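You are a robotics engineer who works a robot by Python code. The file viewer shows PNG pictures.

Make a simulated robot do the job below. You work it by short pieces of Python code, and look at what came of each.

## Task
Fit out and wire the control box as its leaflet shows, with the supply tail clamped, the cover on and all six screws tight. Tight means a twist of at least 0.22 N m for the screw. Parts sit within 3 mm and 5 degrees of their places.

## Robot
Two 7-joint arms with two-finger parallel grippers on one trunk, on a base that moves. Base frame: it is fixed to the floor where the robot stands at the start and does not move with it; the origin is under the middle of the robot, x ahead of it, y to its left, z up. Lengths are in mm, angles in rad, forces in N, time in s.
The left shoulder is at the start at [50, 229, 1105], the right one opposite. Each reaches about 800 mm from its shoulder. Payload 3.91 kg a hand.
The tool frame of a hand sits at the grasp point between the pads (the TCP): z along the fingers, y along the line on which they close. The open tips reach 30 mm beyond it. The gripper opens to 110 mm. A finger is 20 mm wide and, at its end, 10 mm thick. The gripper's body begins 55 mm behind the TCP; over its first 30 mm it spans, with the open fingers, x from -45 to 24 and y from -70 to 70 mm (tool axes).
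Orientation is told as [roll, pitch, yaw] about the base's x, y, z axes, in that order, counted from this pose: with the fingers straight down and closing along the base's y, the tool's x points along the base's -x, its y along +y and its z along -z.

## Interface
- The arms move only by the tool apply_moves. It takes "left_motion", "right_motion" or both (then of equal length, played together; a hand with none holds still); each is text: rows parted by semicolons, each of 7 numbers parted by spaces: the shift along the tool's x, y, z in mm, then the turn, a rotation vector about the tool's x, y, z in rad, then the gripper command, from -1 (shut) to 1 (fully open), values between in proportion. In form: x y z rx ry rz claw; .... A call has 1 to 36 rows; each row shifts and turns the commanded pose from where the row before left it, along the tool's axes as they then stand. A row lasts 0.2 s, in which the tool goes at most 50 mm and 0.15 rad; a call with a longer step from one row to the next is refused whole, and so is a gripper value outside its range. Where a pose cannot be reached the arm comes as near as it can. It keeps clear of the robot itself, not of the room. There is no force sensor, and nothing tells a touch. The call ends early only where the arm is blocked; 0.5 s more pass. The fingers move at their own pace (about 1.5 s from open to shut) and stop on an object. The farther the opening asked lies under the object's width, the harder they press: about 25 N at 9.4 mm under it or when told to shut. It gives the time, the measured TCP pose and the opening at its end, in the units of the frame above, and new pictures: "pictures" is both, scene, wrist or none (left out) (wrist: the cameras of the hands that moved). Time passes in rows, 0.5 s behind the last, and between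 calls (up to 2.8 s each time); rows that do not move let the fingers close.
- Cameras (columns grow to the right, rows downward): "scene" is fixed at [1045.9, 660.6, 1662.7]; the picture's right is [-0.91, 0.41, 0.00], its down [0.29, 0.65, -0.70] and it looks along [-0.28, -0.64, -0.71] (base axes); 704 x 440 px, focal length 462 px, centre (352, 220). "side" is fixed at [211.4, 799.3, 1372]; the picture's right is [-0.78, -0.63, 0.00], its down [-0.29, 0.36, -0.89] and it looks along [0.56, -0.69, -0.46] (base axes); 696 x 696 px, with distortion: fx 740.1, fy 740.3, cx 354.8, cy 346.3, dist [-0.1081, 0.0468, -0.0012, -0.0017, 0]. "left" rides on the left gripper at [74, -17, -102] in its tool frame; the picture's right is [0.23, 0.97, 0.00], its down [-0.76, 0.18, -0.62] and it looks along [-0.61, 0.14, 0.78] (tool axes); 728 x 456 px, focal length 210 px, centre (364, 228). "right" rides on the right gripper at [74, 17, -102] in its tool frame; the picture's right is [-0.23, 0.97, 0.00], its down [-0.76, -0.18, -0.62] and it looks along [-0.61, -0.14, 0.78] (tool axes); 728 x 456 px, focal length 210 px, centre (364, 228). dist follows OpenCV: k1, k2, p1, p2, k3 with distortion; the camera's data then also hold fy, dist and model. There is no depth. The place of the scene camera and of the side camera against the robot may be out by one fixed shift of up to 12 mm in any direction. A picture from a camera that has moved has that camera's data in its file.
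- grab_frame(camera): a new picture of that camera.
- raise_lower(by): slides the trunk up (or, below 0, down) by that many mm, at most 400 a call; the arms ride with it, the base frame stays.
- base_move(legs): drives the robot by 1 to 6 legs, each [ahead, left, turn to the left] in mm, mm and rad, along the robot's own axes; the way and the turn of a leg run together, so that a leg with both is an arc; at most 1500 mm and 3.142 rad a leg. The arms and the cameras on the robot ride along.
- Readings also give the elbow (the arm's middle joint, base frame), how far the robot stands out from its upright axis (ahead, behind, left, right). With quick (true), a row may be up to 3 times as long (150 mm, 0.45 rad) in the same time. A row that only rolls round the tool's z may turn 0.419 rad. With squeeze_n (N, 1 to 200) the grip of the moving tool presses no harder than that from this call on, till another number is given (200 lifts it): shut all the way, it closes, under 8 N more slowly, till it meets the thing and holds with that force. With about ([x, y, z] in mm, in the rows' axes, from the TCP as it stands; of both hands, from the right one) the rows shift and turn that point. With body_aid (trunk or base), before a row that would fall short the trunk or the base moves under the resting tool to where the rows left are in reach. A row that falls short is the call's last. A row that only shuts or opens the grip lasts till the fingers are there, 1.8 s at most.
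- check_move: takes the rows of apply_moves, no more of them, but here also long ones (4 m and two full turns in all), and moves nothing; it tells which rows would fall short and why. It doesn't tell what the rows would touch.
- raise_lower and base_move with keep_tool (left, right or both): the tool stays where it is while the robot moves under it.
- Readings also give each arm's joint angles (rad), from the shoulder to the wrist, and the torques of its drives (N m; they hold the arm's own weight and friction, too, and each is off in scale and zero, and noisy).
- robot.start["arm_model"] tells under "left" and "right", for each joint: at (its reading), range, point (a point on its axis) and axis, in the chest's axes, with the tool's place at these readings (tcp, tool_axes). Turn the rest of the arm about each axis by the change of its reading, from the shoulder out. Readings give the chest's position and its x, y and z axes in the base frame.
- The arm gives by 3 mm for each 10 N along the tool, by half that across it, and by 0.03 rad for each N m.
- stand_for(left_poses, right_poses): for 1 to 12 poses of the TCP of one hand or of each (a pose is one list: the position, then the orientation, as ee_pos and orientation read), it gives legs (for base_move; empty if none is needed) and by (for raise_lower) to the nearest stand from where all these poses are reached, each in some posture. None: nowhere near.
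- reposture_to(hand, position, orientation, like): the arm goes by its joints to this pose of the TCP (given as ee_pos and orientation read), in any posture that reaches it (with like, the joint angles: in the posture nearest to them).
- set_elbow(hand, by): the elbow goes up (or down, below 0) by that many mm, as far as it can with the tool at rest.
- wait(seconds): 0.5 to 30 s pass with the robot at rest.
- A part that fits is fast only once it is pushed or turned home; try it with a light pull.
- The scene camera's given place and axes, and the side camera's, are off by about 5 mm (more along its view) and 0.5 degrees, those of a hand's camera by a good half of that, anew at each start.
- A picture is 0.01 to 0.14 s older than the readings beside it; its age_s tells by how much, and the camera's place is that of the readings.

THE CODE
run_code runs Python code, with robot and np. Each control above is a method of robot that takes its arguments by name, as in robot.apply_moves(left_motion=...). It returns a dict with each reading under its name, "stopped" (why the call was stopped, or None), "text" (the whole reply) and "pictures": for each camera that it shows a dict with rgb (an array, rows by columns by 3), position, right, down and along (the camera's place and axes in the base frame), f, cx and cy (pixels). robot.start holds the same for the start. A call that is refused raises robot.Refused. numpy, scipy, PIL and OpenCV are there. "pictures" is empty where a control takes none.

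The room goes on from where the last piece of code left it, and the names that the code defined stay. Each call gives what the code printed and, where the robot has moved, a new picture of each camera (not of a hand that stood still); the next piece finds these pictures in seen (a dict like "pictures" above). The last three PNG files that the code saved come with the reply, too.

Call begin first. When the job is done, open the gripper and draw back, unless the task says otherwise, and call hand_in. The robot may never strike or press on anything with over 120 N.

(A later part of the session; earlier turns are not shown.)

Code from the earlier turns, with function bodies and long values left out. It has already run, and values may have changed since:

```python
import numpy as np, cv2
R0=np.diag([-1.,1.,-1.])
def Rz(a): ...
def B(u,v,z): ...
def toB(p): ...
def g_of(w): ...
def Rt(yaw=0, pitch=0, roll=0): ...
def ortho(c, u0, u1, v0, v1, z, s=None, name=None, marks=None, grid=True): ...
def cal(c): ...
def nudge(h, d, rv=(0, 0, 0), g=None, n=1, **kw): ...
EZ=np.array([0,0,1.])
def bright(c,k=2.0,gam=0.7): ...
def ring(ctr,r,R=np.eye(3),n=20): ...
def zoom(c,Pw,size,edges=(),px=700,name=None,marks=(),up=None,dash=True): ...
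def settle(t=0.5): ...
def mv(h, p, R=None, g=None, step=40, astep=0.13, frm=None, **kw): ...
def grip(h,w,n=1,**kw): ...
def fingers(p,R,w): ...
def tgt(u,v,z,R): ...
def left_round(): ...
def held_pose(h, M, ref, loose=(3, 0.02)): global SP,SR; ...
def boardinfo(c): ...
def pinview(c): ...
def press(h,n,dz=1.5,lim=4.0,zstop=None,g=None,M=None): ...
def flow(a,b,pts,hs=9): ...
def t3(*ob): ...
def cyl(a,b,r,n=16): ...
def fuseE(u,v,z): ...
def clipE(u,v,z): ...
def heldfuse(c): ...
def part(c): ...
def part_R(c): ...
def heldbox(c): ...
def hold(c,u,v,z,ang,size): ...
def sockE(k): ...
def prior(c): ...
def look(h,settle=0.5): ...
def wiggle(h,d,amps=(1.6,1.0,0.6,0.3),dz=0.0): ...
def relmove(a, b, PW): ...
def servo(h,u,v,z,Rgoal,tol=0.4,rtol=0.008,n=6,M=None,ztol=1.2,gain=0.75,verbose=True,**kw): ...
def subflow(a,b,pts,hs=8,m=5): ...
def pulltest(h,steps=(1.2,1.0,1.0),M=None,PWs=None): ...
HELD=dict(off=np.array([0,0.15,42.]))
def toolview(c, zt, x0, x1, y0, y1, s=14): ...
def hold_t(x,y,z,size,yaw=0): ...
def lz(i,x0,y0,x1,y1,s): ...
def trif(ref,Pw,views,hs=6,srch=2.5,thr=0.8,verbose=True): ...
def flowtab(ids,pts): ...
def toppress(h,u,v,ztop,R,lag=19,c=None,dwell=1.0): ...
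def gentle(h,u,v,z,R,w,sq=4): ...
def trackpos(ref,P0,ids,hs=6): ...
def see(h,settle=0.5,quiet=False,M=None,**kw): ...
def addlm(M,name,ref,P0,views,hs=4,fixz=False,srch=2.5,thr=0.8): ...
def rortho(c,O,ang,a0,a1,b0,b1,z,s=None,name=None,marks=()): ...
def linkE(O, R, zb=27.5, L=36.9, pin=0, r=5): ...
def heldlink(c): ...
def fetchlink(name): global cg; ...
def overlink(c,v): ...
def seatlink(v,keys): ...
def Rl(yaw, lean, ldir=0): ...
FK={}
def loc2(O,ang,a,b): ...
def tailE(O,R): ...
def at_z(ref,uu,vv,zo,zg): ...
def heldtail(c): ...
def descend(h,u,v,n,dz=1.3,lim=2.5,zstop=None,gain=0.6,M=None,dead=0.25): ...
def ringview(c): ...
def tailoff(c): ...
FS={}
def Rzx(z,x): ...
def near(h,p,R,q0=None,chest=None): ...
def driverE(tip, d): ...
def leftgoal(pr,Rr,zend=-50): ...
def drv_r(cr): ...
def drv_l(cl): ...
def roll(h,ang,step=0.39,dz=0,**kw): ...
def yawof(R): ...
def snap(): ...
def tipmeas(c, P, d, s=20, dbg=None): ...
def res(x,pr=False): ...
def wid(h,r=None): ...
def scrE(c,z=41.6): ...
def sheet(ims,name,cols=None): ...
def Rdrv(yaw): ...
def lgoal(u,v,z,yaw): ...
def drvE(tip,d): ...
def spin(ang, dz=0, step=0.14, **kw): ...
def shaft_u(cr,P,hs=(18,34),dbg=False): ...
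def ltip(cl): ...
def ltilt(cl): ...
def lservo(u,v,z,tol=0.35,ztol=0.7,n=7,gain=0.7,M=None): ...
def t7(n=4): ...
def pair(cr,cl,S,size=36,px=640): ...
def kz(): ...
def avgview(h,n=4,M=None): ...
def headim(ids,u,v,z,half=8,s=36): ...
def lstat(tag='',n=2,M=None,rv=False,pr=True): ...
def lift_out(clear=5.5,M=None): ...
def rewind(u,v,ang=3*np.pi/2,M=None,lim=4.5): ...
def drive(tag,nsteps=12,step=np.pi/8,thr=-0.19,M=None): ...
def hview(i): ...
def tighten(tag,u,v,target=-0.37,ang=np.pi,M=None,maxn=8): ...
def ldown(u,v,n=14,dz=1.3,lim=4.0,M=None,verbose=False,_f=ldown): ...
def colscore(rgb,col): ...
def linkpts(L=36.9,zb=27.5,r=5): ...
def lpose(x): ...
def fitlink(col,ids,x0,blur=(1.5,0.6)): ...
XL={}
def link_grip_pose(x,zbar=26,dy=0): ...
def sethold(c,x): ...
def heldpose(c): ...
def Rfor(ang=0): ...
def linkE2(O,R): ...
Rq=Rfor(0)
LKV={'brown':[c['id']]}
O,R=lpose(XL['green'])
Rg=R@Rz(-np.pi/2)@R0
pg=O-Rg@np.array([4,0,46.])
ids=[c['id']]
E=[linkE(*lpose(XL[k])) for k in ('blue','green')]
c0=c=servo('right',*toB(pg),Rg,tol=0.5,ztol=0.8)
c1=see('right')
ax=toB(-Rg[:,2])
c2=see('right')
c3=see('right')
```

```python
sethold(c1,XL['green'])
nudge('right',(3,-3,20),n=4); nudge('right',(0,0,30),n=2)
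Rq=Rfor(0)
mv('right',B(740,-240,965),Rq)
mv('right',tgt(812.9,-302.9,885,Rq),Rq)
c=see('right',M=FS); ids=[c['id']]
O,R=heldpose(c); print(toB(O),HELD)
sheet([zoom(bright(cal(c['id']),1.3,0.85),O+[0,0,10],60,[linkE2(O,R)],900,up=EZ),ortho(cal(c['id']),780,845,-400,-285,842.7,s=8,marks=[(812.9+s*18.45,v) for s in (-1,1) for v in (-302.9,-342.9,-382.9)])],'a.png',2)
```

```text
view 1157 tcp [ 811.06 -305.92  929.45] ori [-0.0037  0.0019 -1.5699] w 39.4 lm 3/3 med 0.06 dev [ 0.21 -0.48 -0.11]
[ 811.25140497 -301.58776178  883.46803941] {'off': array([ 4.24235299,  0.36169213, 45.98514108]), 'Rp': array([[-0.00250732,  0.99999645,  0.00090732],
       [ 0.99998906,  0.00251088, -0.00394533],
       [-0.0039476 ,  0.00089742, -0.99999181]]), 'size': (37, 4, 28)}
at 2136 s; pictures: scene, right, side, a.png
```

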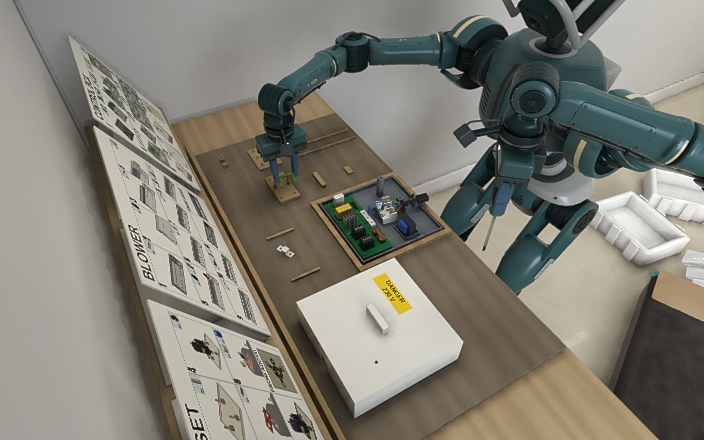

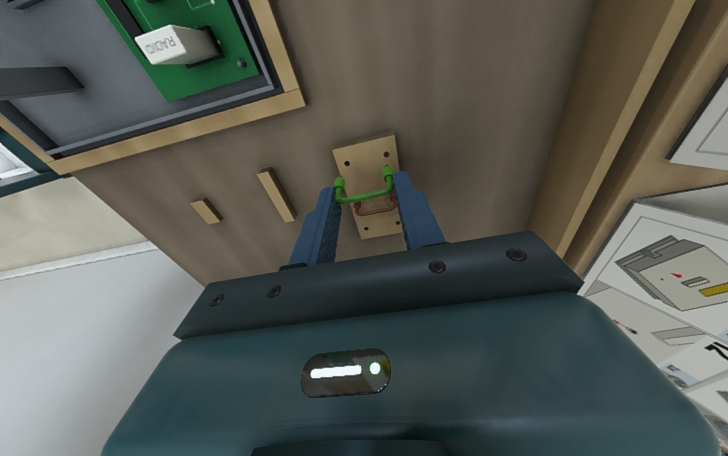

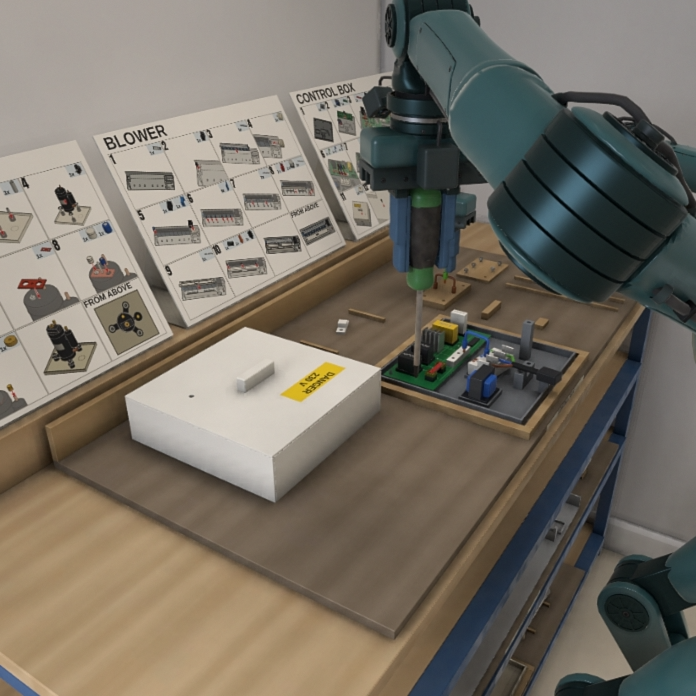

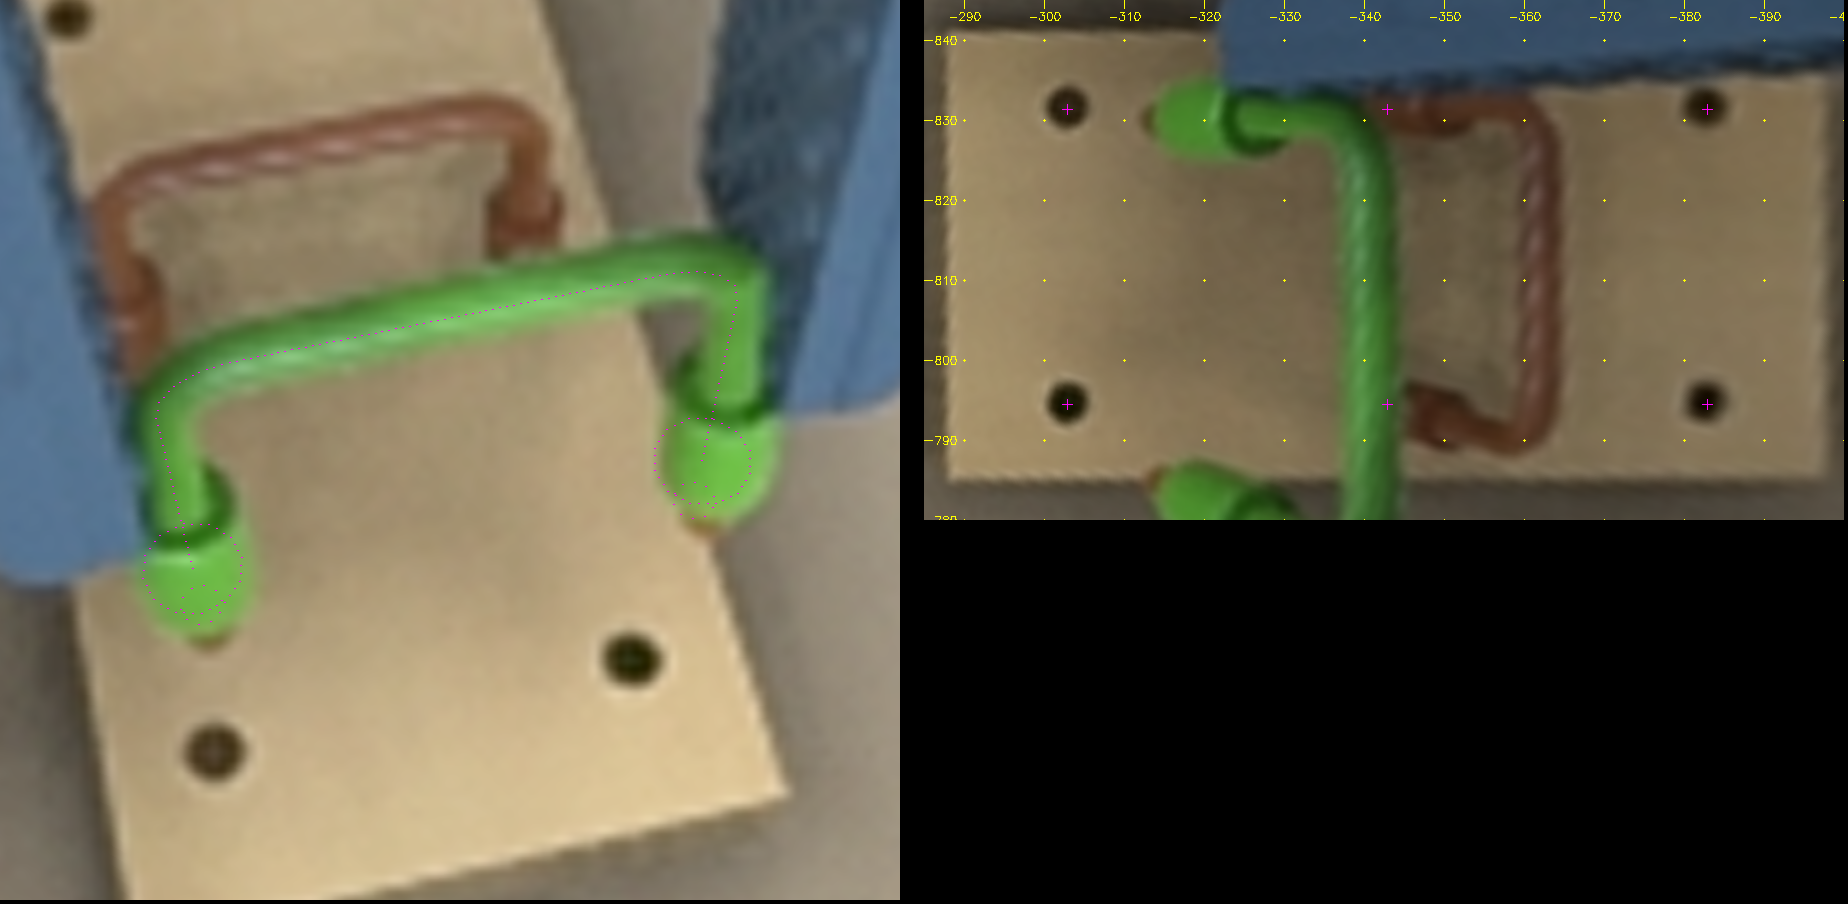

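```python
def adjheld(dbar,dpin):
    # move bar centre by dbar and pin tips by dpin (tool frame vectors)
    bar=HELD['off']+HELD['Rp']@[0,0,27.5]+np.array(dbar,float); pin=HELD['off']+HELD['Rp']@[0,0,-6.5]+np.array(dpin,float)
    z=(bar-pin)/np.linalg.norm(bar-pin); x=HELD['Rp'][:,0]; x=x-z*(x@z); x/=np.linalg.norm(x)
    HELD['Rp']=np.c_[x,np.cross(z,x),z]; HELD['off']=bar-27.5*z
adjheld((-0.4,-0.3,0),(2.3,-0.5,0))
Rq=Rfor(0)
FP=dict(FS); FP.update({'k_'+k:FK[k] for k in ('h3','h6')}); 
for k in ('h2','h5'): FS[k]['dead']=True
addlm(FP,'h3',1109,(831.5,-302.9,842.7),[1109,1157,1137,826,825],hs=4)
addlm(FP,'h6',1109,(794.6,-302.9,842.7),[1109,1157,1137,826,825],hs=4)
FP.pop('k_h3');FP.pop('k_h6')
c=servo('right',812.9,-302.9,856,Rq,tol=0.4,M=FP)
O,R=heldpose(c)
sheet([zoom(bright(cal(c['id']),1.3,0.85),O+[0,0,6],60,[linkE2(O,R),ring(B(812.9-18.45,-302.9,842.7),2.5)+ring(B(812.9+18.45,-302.9,842.7),2.5)],900,up=EZ)],'a.png',2)
```

```text
h3 [ 831.51 -302.93  842.77] [1109, 1157, 1137, 826, 825] [0.05 0.08 0.1  0.03 0.02]
h6 [ 794.6  -302.94  842.68] [1109, 1157, 1137, 826, 825] [0.05 0.09 0.12 0.04 0.06]
  servo it 4 err [-0.22 -0.3  -0.33] [0.0052 0.0004 0.0005] lm 5/5 med 0.13 dev [-0.2   0.75  0.07]
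at 2141 s; pictures: scene, right, side, a.png
```

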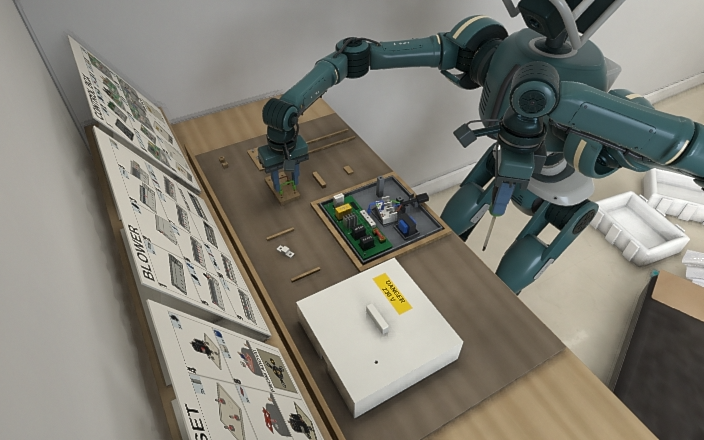

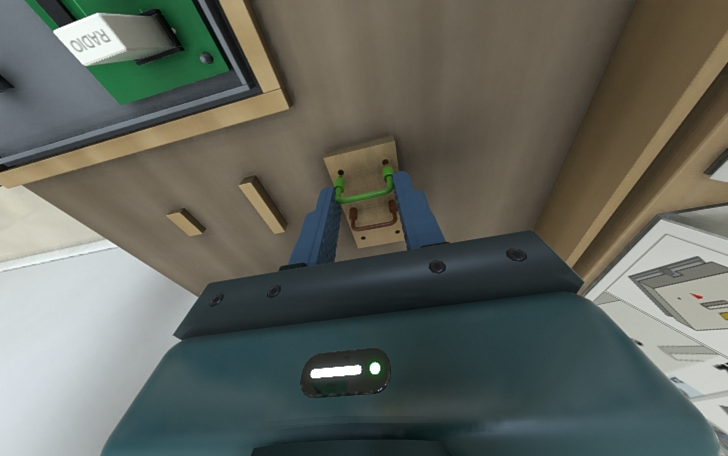

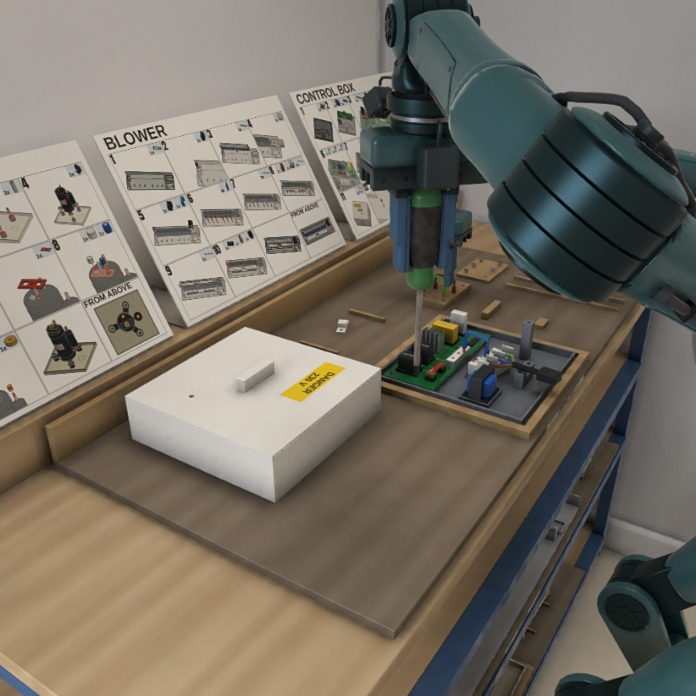

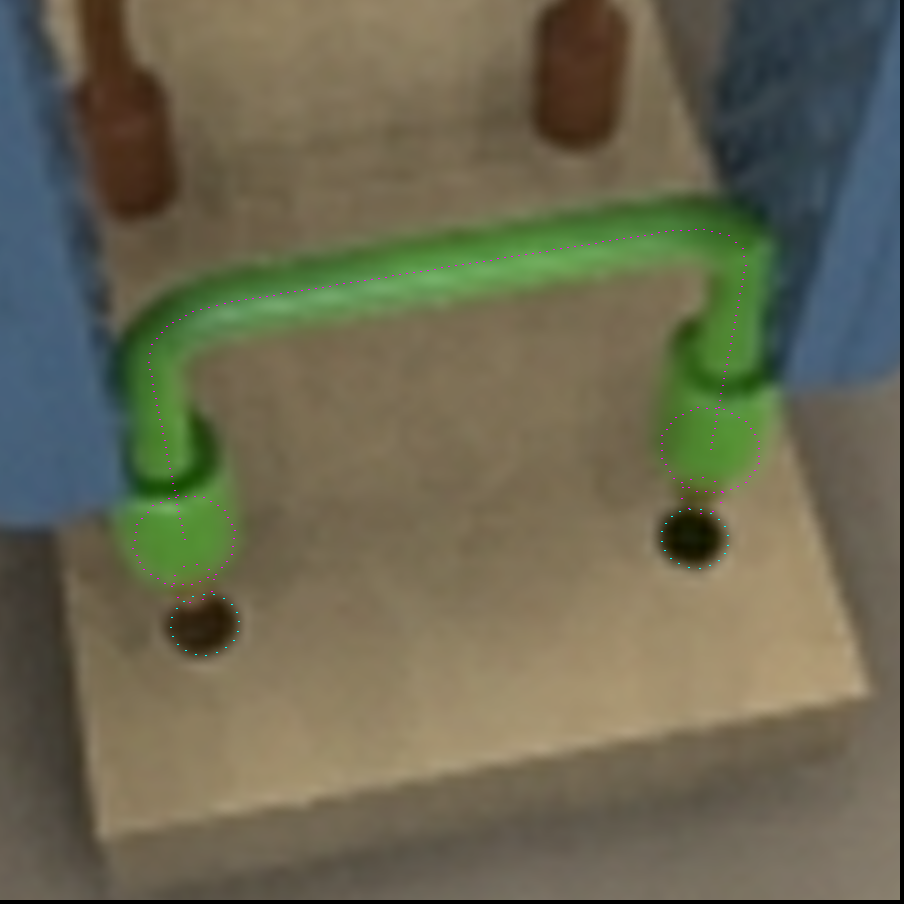

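```python
for k in ('h3','h6'): FP[k]['dead']=True
c=servo('right',813.0,-302.9,850.8,Rq,tol=0.3,M=FP,n=7)
c=descend('right',813.0,-302.9,9,dz=1.3,lim=1.7,zstop=840,M=FP)
O,R=heldpose(c)
sheet([zoom(bright(cal(c['id']),1.3,0.85),O+[0,0,6],60,[linkE2(O,R),ring(B(812.9-18.45,-302.9,842.7),2.5)+ring(B(812.9+18.45,-302.9,842.7),2.5)],900,up=EZ)],'a.png',2)
```

```text
servo it 6 err [-0.32  0.04  0.73] [-0.0065 -0.004   0.0003] lm 3/3 med 0.12 dev [ 0.03 -0.91 -0.17]
cmd -1.3 lag 0.3 part [ 812.01 -303.35  849.02] ori [-0.002 -0.072 -1.569] F [-1.2 -0.4  0.6] lm 3/3 m
cmd -2.6 lag -0.5 part [ 812.51 -302.38  846.98] ori [-0.001 -0.071 -1.569] F [ 1.2  0.2 -0.6] lm 3/3 m
cmd -3.9 lag -0.0 part [ 813.42 -302.76  846.11] ori [-0.002 -0.071 -1.568] F [ 0.9 -0.1 -0.3] lm 3/3 m
cmd -5.2 lag -0.0 part [ 812.9  -303.71  844.81] ori [-0.001 -0.072 -1.569] F [ 0.9 -0.1 -0.3] lm 3/3 m
cmd -6.5 lag 0.3 part [ 812.54 -302.28  843.84] ori [-0.001 -0.071 -1.568] F [ 0.1 -0.4  0.1] lm 3/3 m
cmd -7.8 lag 0.9 part [ 813.53 -302.58  843.14] ori [-0.002 -0.072 -1.568] F [ 1.8  0.3 -0.7] lm 3/3 m
cmd -9.1 lag 0.9 part [ 813.24 -303.25  841.87] ori [ 0.    -0.07  -1.569] F [2.5 0.3 1.8] lm 3/3 m
cmd -10.4 lag 2.3 part [ 813.23 -303.22  841.91] ori [-0.    -0.07  -1.569] F [-1.5 -0.8  4.8] lm 3/3 m
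at 2157 s; pictures: scene, right, side, a.png
```

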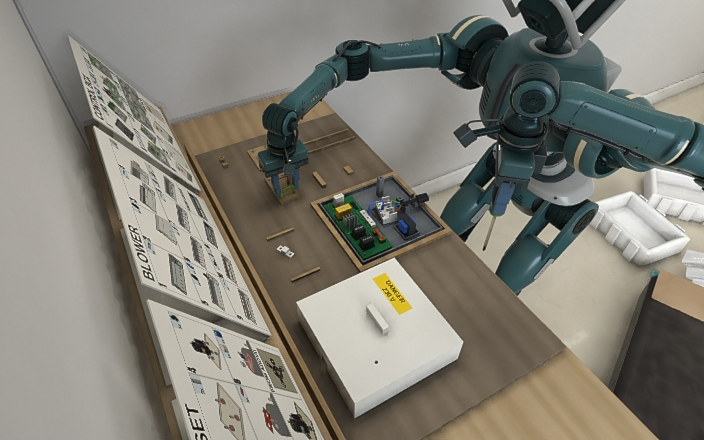

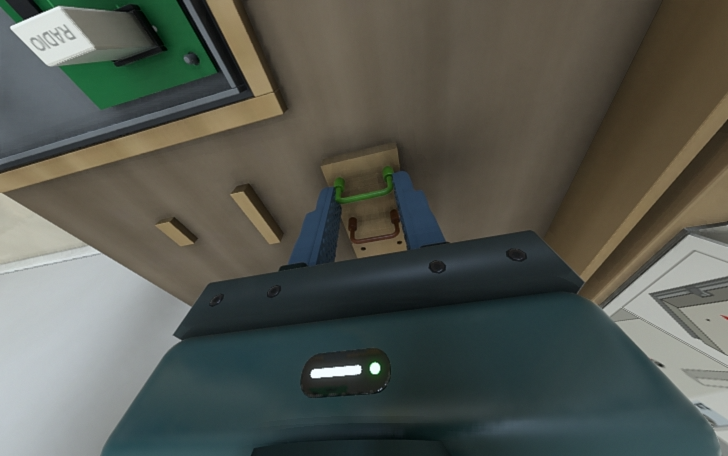

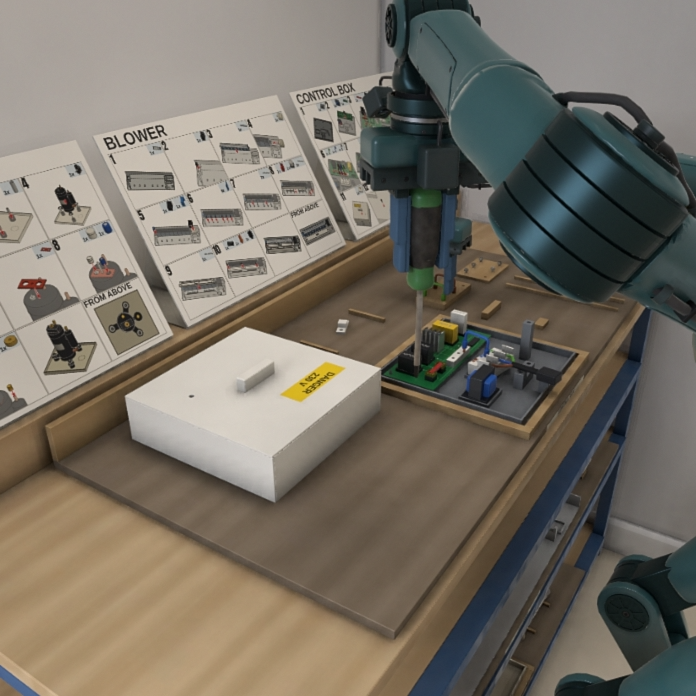

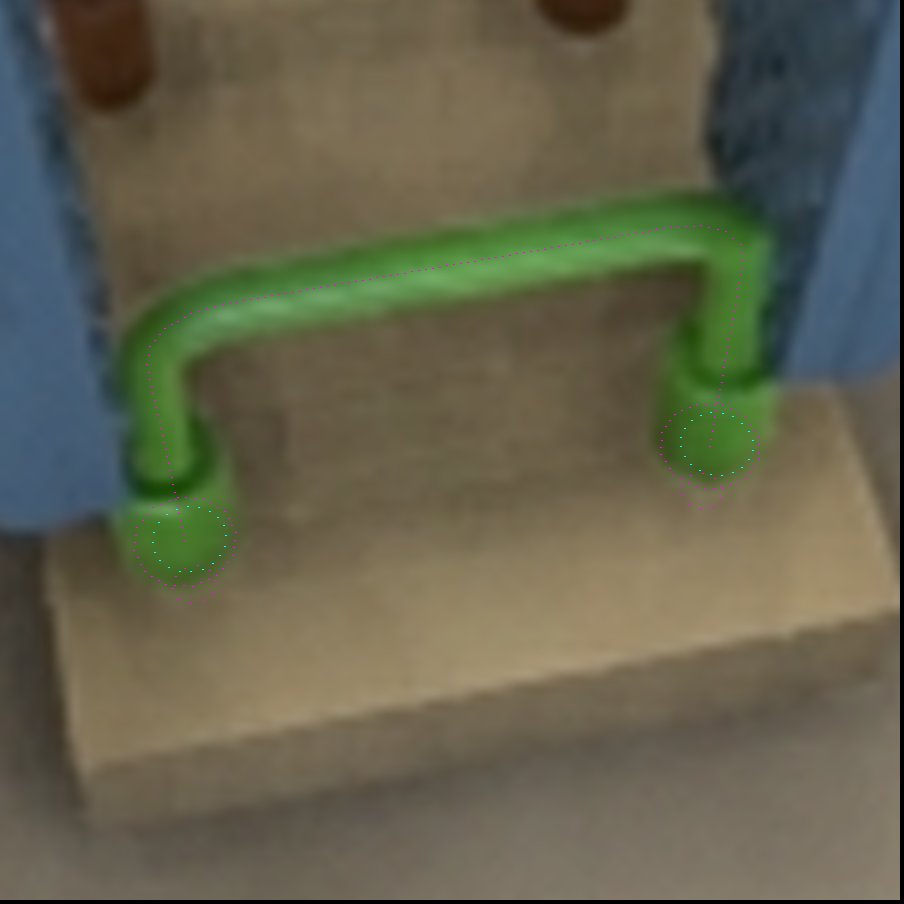

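```python
nudge('right',(0,0,2.0)); grip('right',50); nudge('right',(0,0,25),n=3)
c=see('right',M=FP); LKV['green']=[c['id']]
nudge('right',(0,0,50),n=2)
HELD.clear(); hold_t(0,0,0,(1,1,1))
mv('right',B(720,-200,965),Rt(-np.pi/2),g=g_of(90))
SV=[]
for (u,v,z,yw) in [(655,-150,940,-np.pi/2),(655,-105,940,-np.pi/2),(660,-121,940,-2.6),(660,-121,940,-0.8),(690,-121,940,0),(640,-125,940,0)]:
    mv('right',B(u,v,z),Rt(yw)); k=see('right',quiet=True); SV.append(k['id'])
XL['blue']=fitlink('blue',SV,[656,-127,858.3,-0.05,-0.07,-0.11])
E=[linkE2(*lpose(XL['blue']))]
sheet([zoom(bright(cal(i),1.3,0.85),B(658,-125,870),70,E,640,up=EZ) for i in SV],'a.png',3)
```

```text
view 1180 tcp [ 813.37 -305.83  912.92] ori [-0.001  -0.0712 -1.5682] w 50.6 lm 4/4 med 0.08 dev [ 0.18 -1.01 -0.04]
blue [ 656.033 -126.13   857.591   -0.      -0.063   -0.106] score 0.97 bar near [ 641.4 -124.6  884.2] far [ 667.2 -127.3  885.9] feet [ 637.7 -124.2  856.4] [ 674.3 -128.1  858.8]
at 2177 s; pictures: scene, right, side, a.png
```

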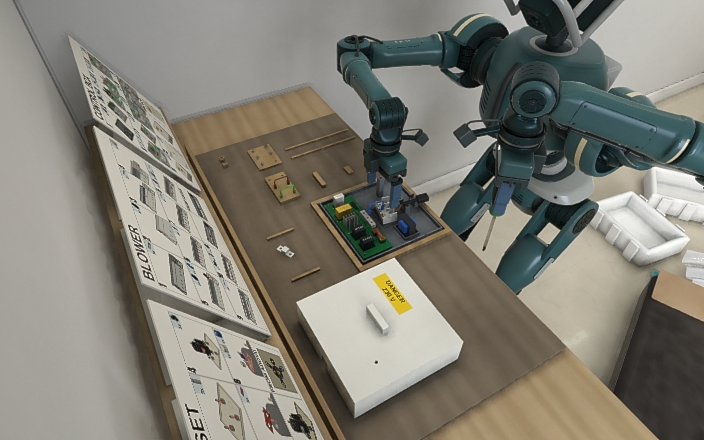

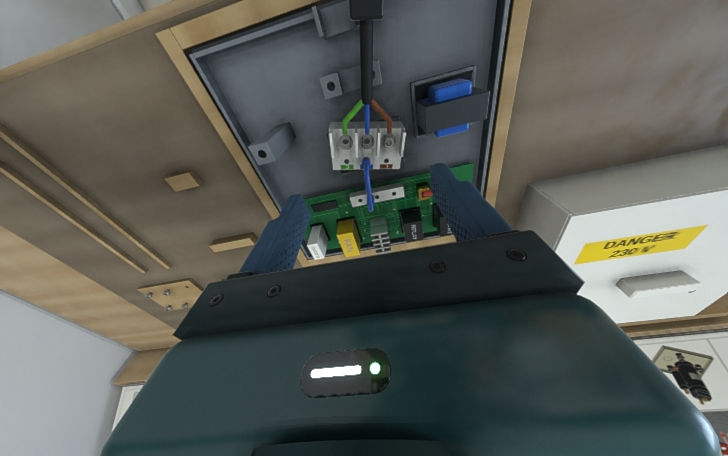

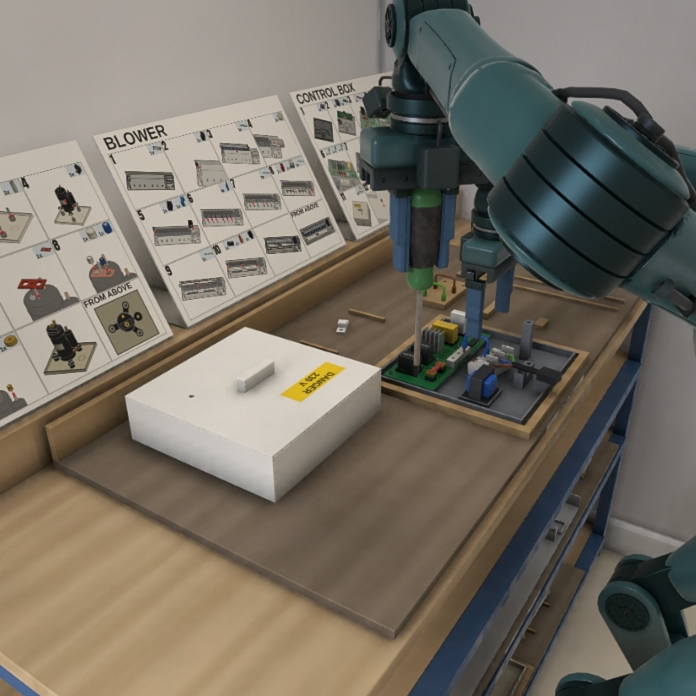

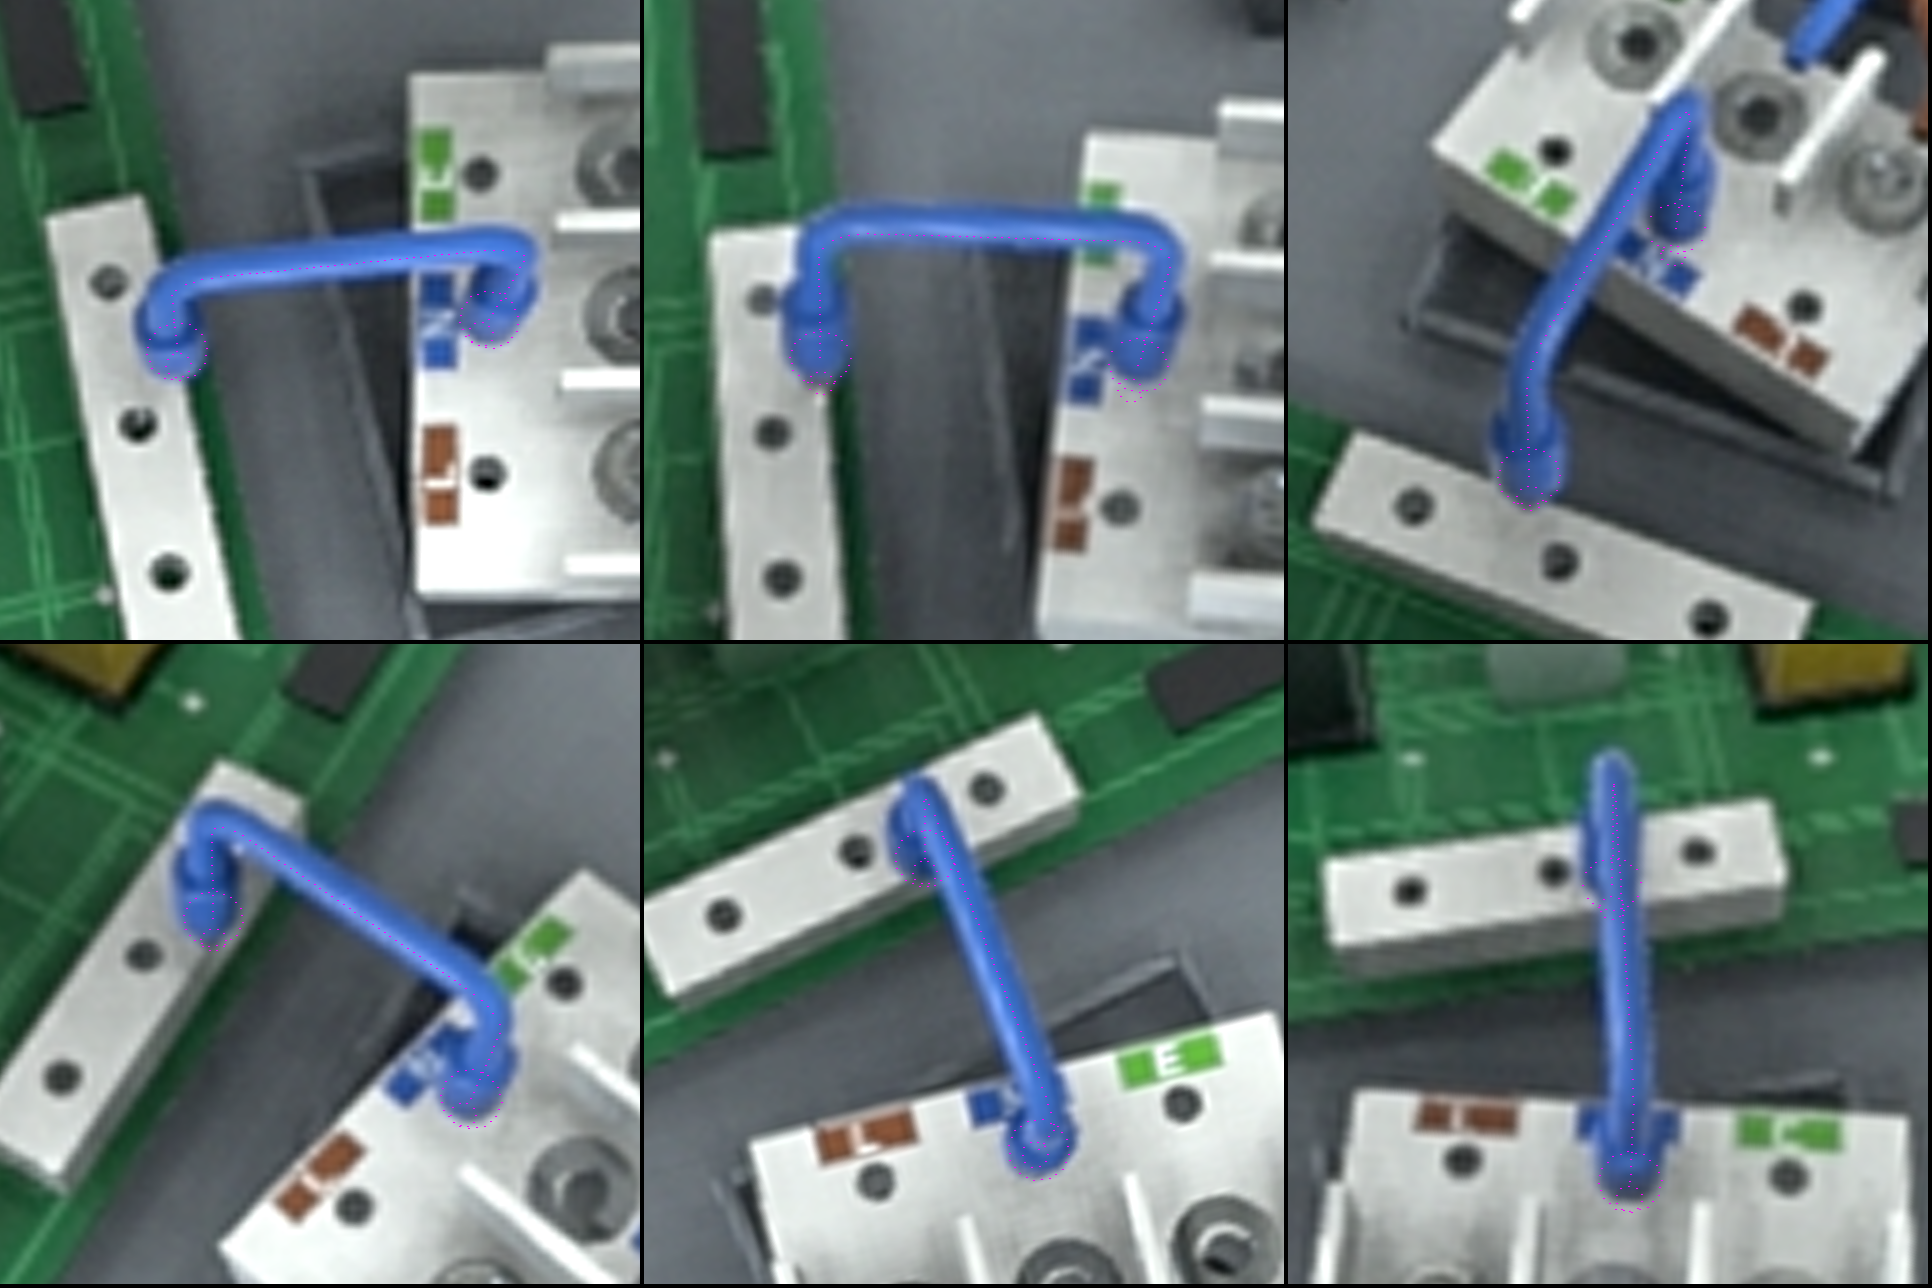

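```python
pg,Rg=link_grip_pose(XL['blue'])
mv('right',pg-25*Rg[:,2],Rg,g=g_of(13))
c=servo('right',*toB(pg-8*Rg[:,2]),Rg,tol=0.5)
c0=c=servo('right',*toB(pg),Rg,tol=0.4,ztol=0.8)
grip('right',0,squeeze_n=200)
c1=see('right'); sethold(c1,XL['blue'])
ax=toB(-Rg[:,2])
nudge('right',ax*4,n=3); c2=see('right')
nudge('right',ax*6,n=4); c3=see('right')
im1=[zoom(bright(cal(k['id']),1.3,0.85),B(645,-118,868),80,[],480,up=EZ) for k in (c0,c1,c2,c3)]
sheet(im1,'a.png',4)
```

```text
servo it 1 err [-0.22  0.12  0.16] [ 0.0003 -0.0003 -0.0039] lm 13/13 med 0.21 dev [0.37 1.75 0.45]
  servo it 1 err [ 0.23  0.02 -0.79] [-0.0002 -0.0009 -0.0039] lm 12/13 med 0.22 dev [0.15 0.65 0.08]
view 1191 tcp [ 652.48 -125.79  912.07] ori [-0.0007 -0.0627 -0.1022] w 2.4 lm 14/14 med 0.26 dev [ 0.14  0.59 -0.03]
view 1192 tcp [ 652.48 -125.7   915.9 ] ori [-0.0002 -0.0625 -0.1017] w 2.4 lm 13/15 med 0.19 dev [ 1.47  0.88 -0.26]
view 1193 tcp [ 651.92 -125.1   922.05] ori [-0.0011 -0.0629 -0.102 ] w 2.4 lm 15/16 med 0.35 dev [-0.01  0.68  0.05]
at 2188 s; pictures: scene, right, side, a.png
```

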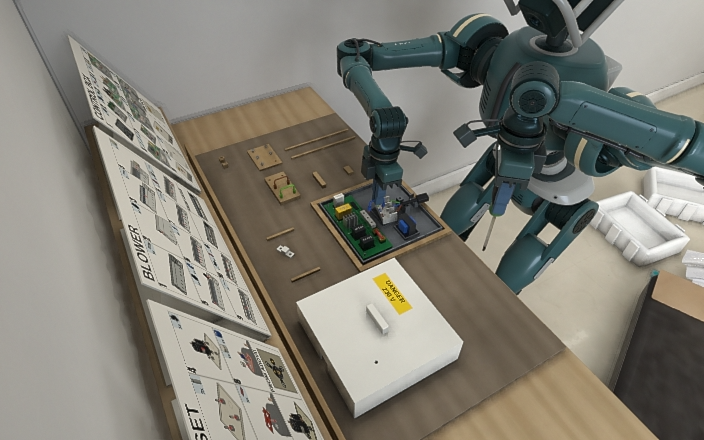

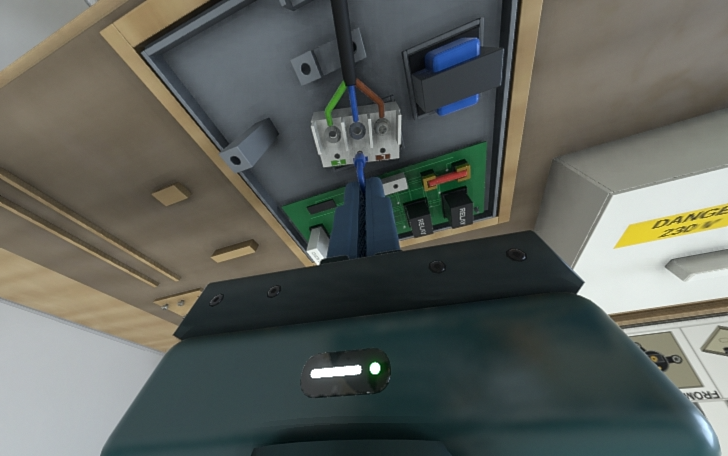

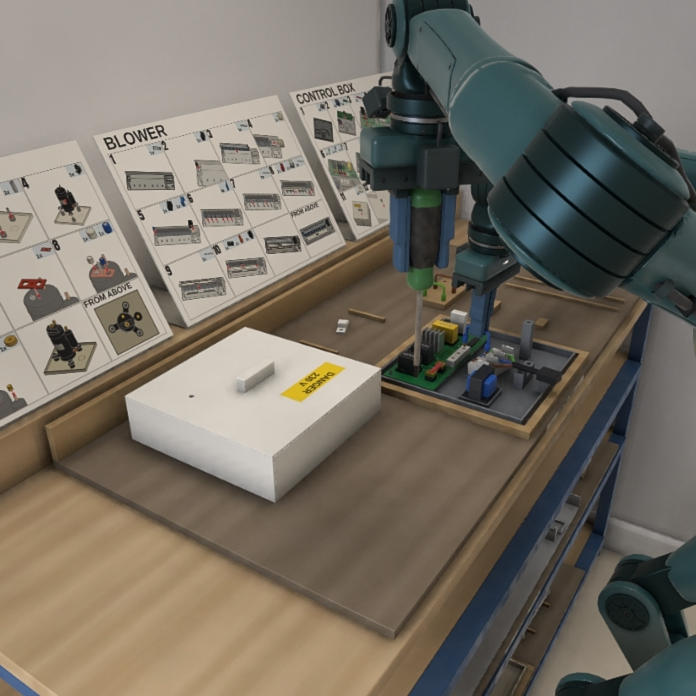

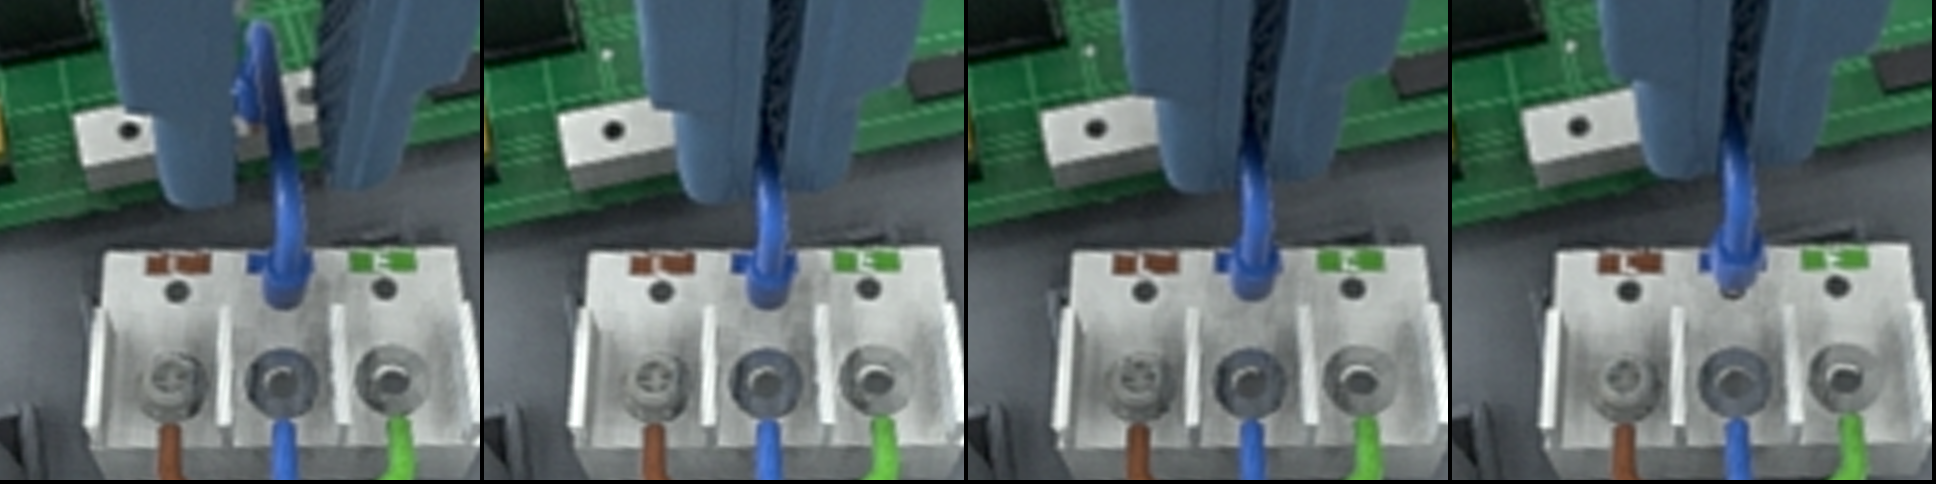

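```python
nudge('right',(0,0,40),n=3)
Rq=Rfor(0)
mv('right',B(740,-250,975),Rq)
mv('right',tgt(812.9,-382.9,905,Rq),Rq)
c=servo('right',812.9,-382.9,860,Rq,tol=0.4,M=FS)
O,R=heldpose(c); print(toB(O),HELD)
sheet([zoom(bright(cal(c['id']),1.3,0.85),O+[-12,0,5],50,[linkE2(O,R),ring(B(812.9-18.45,-382.9,842.7),2.5)],800,up=EZ)],'a.png',2)
```

```text
servo it 5 err [ 0.26  0.34 -0.32] [-0.0016 -0.0038  0.0001] lm 8/8 med 0.12 dev [-0.33 -0.04  0.42]
[ 812.64315534 -383.23962024  860.31957261] {'off': array([-0.15231207,  0.0589024 , 54.59507138]), 'Rp': array([[-0.99999365, -0.00352989,  0.00048109],
       [-0.00352996,  0.99999376, -0.00014681],
       [-0.00048057, -0.00014851, -0.99999987]]), 'size': (37, 4, 28)}
at 2199 s; pictures: scene, right, side, a.png
```

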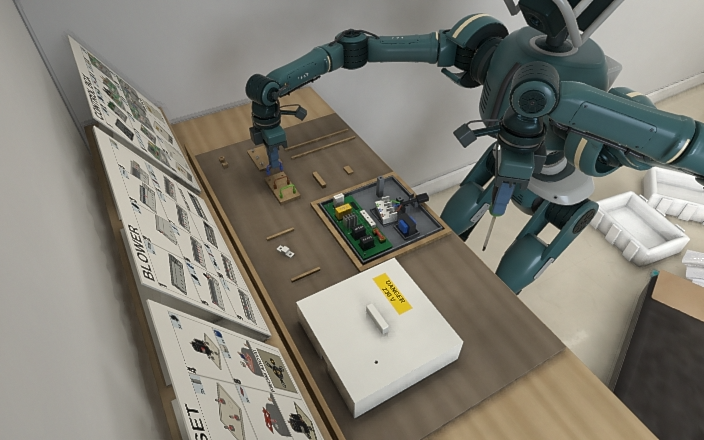

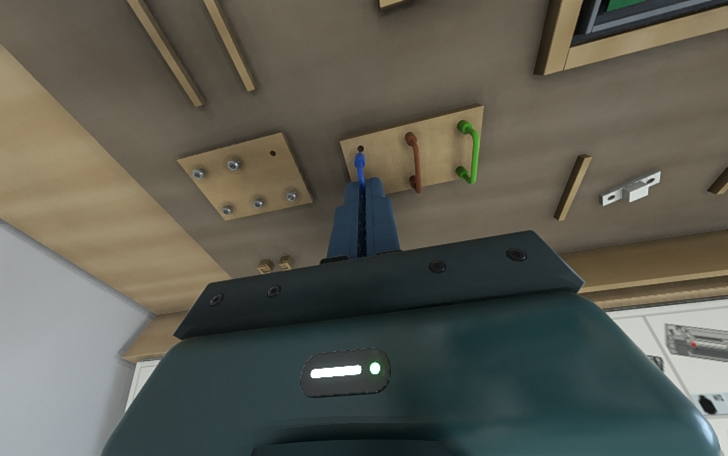

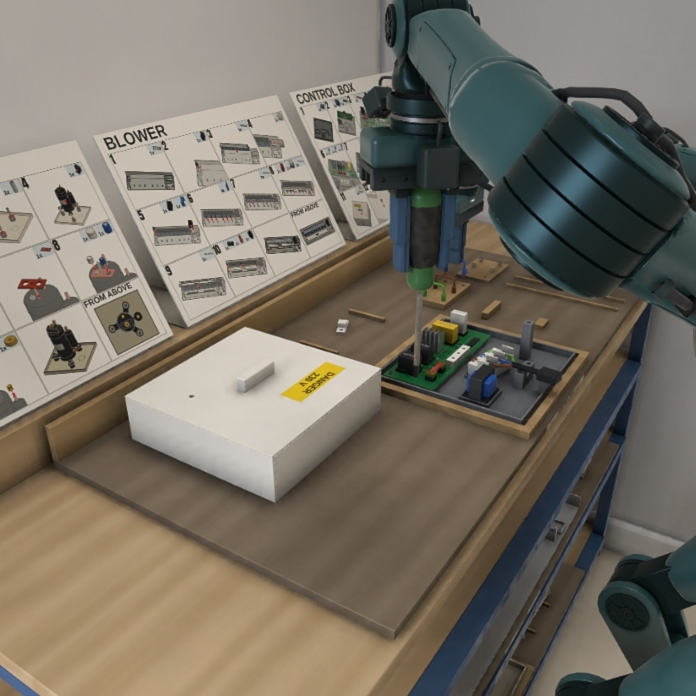

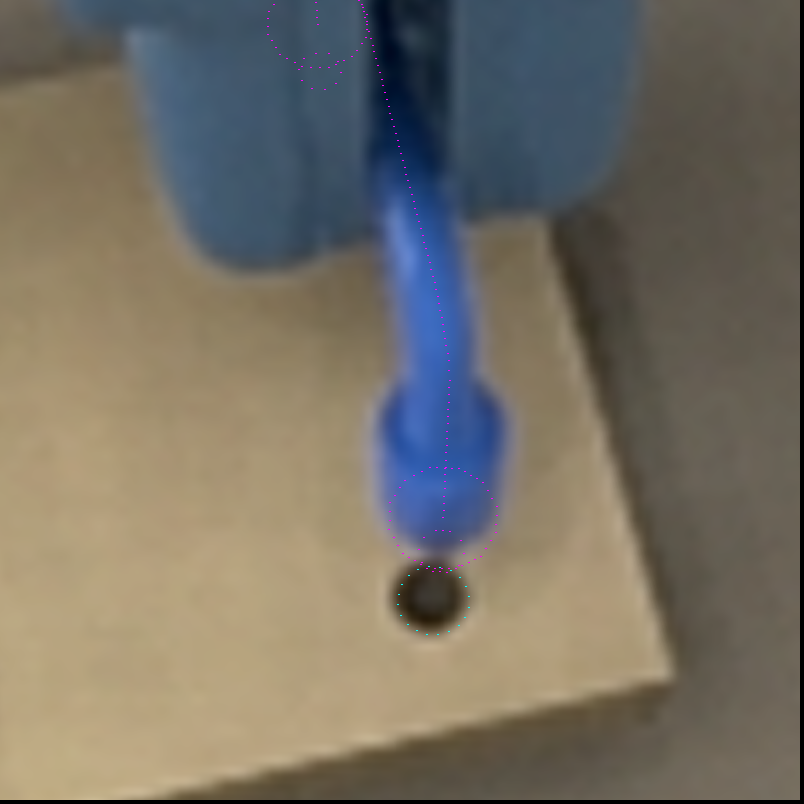

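```python
HELD['off']=HELD['off']+np.array([-0.5,0.3,0])
for k in ('h1','h4'): FS[k]['dead']=True
c=servo('right',813.1,-382.75,850.8,Rq,tol=0.3,M=FS,n=7)
c=descend('right',813.1,-382.75,9,dz=1.3,lim=1.7,zstop=840,M=FS)
O,R=heldpose(c)
sheet([zoom(bright(cal(c['id']),1.3,0.85),O+[-12,0,5],50,[linkE2(O,R),ring(B(812.9-18.45,-382.9,842.7),2.5)],700,up=EZ)],'a.png',2)
```

```text
servo it 6 err [-0.46 -0.38 -0.09] [-0.0009 -0.0028  0.0001] lm 7/7 med 0.10 dev [ 1.08 -0.06 -0.19]
cmd -1.3 lag 0.2 part [ 813.1  -383.25  849.77] ori [0.001 0.004 0.003] F [ 0.7  0.1 -0.4] lm 7/7 m
cmd -2.6 lag 0.4 part [ 812.26 -382.76  848.74] ori [0.001 0.004 0.003] F [ 0.4  0.2 -0.1] lm 7/7 m
cmd -3.9 lag 0.6 part [ 812.3  -382.78  847.63] ori [0.001 0.004 0.003] F [-0.1 -0.1  0.1] lm 7/7 m
cmd -5.2 lag 0.4 part [ 813.21 -382.72  846.11] ori [0.001 0.005 0.003] F [ 0.6  0.2 -0.3] lm 7/7 m
cmd -6.5 lag 0.6 part [ 813.22 -382.69  845.05] ori [-0.     0.004  0.003] F [-0.8 -0.1  0.5] lm 6/6 m
cmd -7.8 lag 0.4 part [ 813.32 -382.6   843.49] ori [0.001 0.005 0.004] F [-0.4 -0.2  0.1] lm 6/6 m
cmd -9.1 lag 0.6 part [ 813.34 -382.62  842.43] ori [0.001 0.004 0.004] F [-1.1  0.1  0.3] lm 6/6 m
cmd -10.4 lag 0.4 part [ 813.43 -382.5   840.93] ori [0.    0.004 0.003] F [ 0.3 -0.1 -0.2] lm 6/6 m
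cmd -11.7 lag 1.4 part [ 812.81 -382.35  840.65] ori [0.002 0.001 0.004] F [4.5 1.4 0.5] lm 6/6 m
at 2216 s; pictures: scene, right, side, a.png
```

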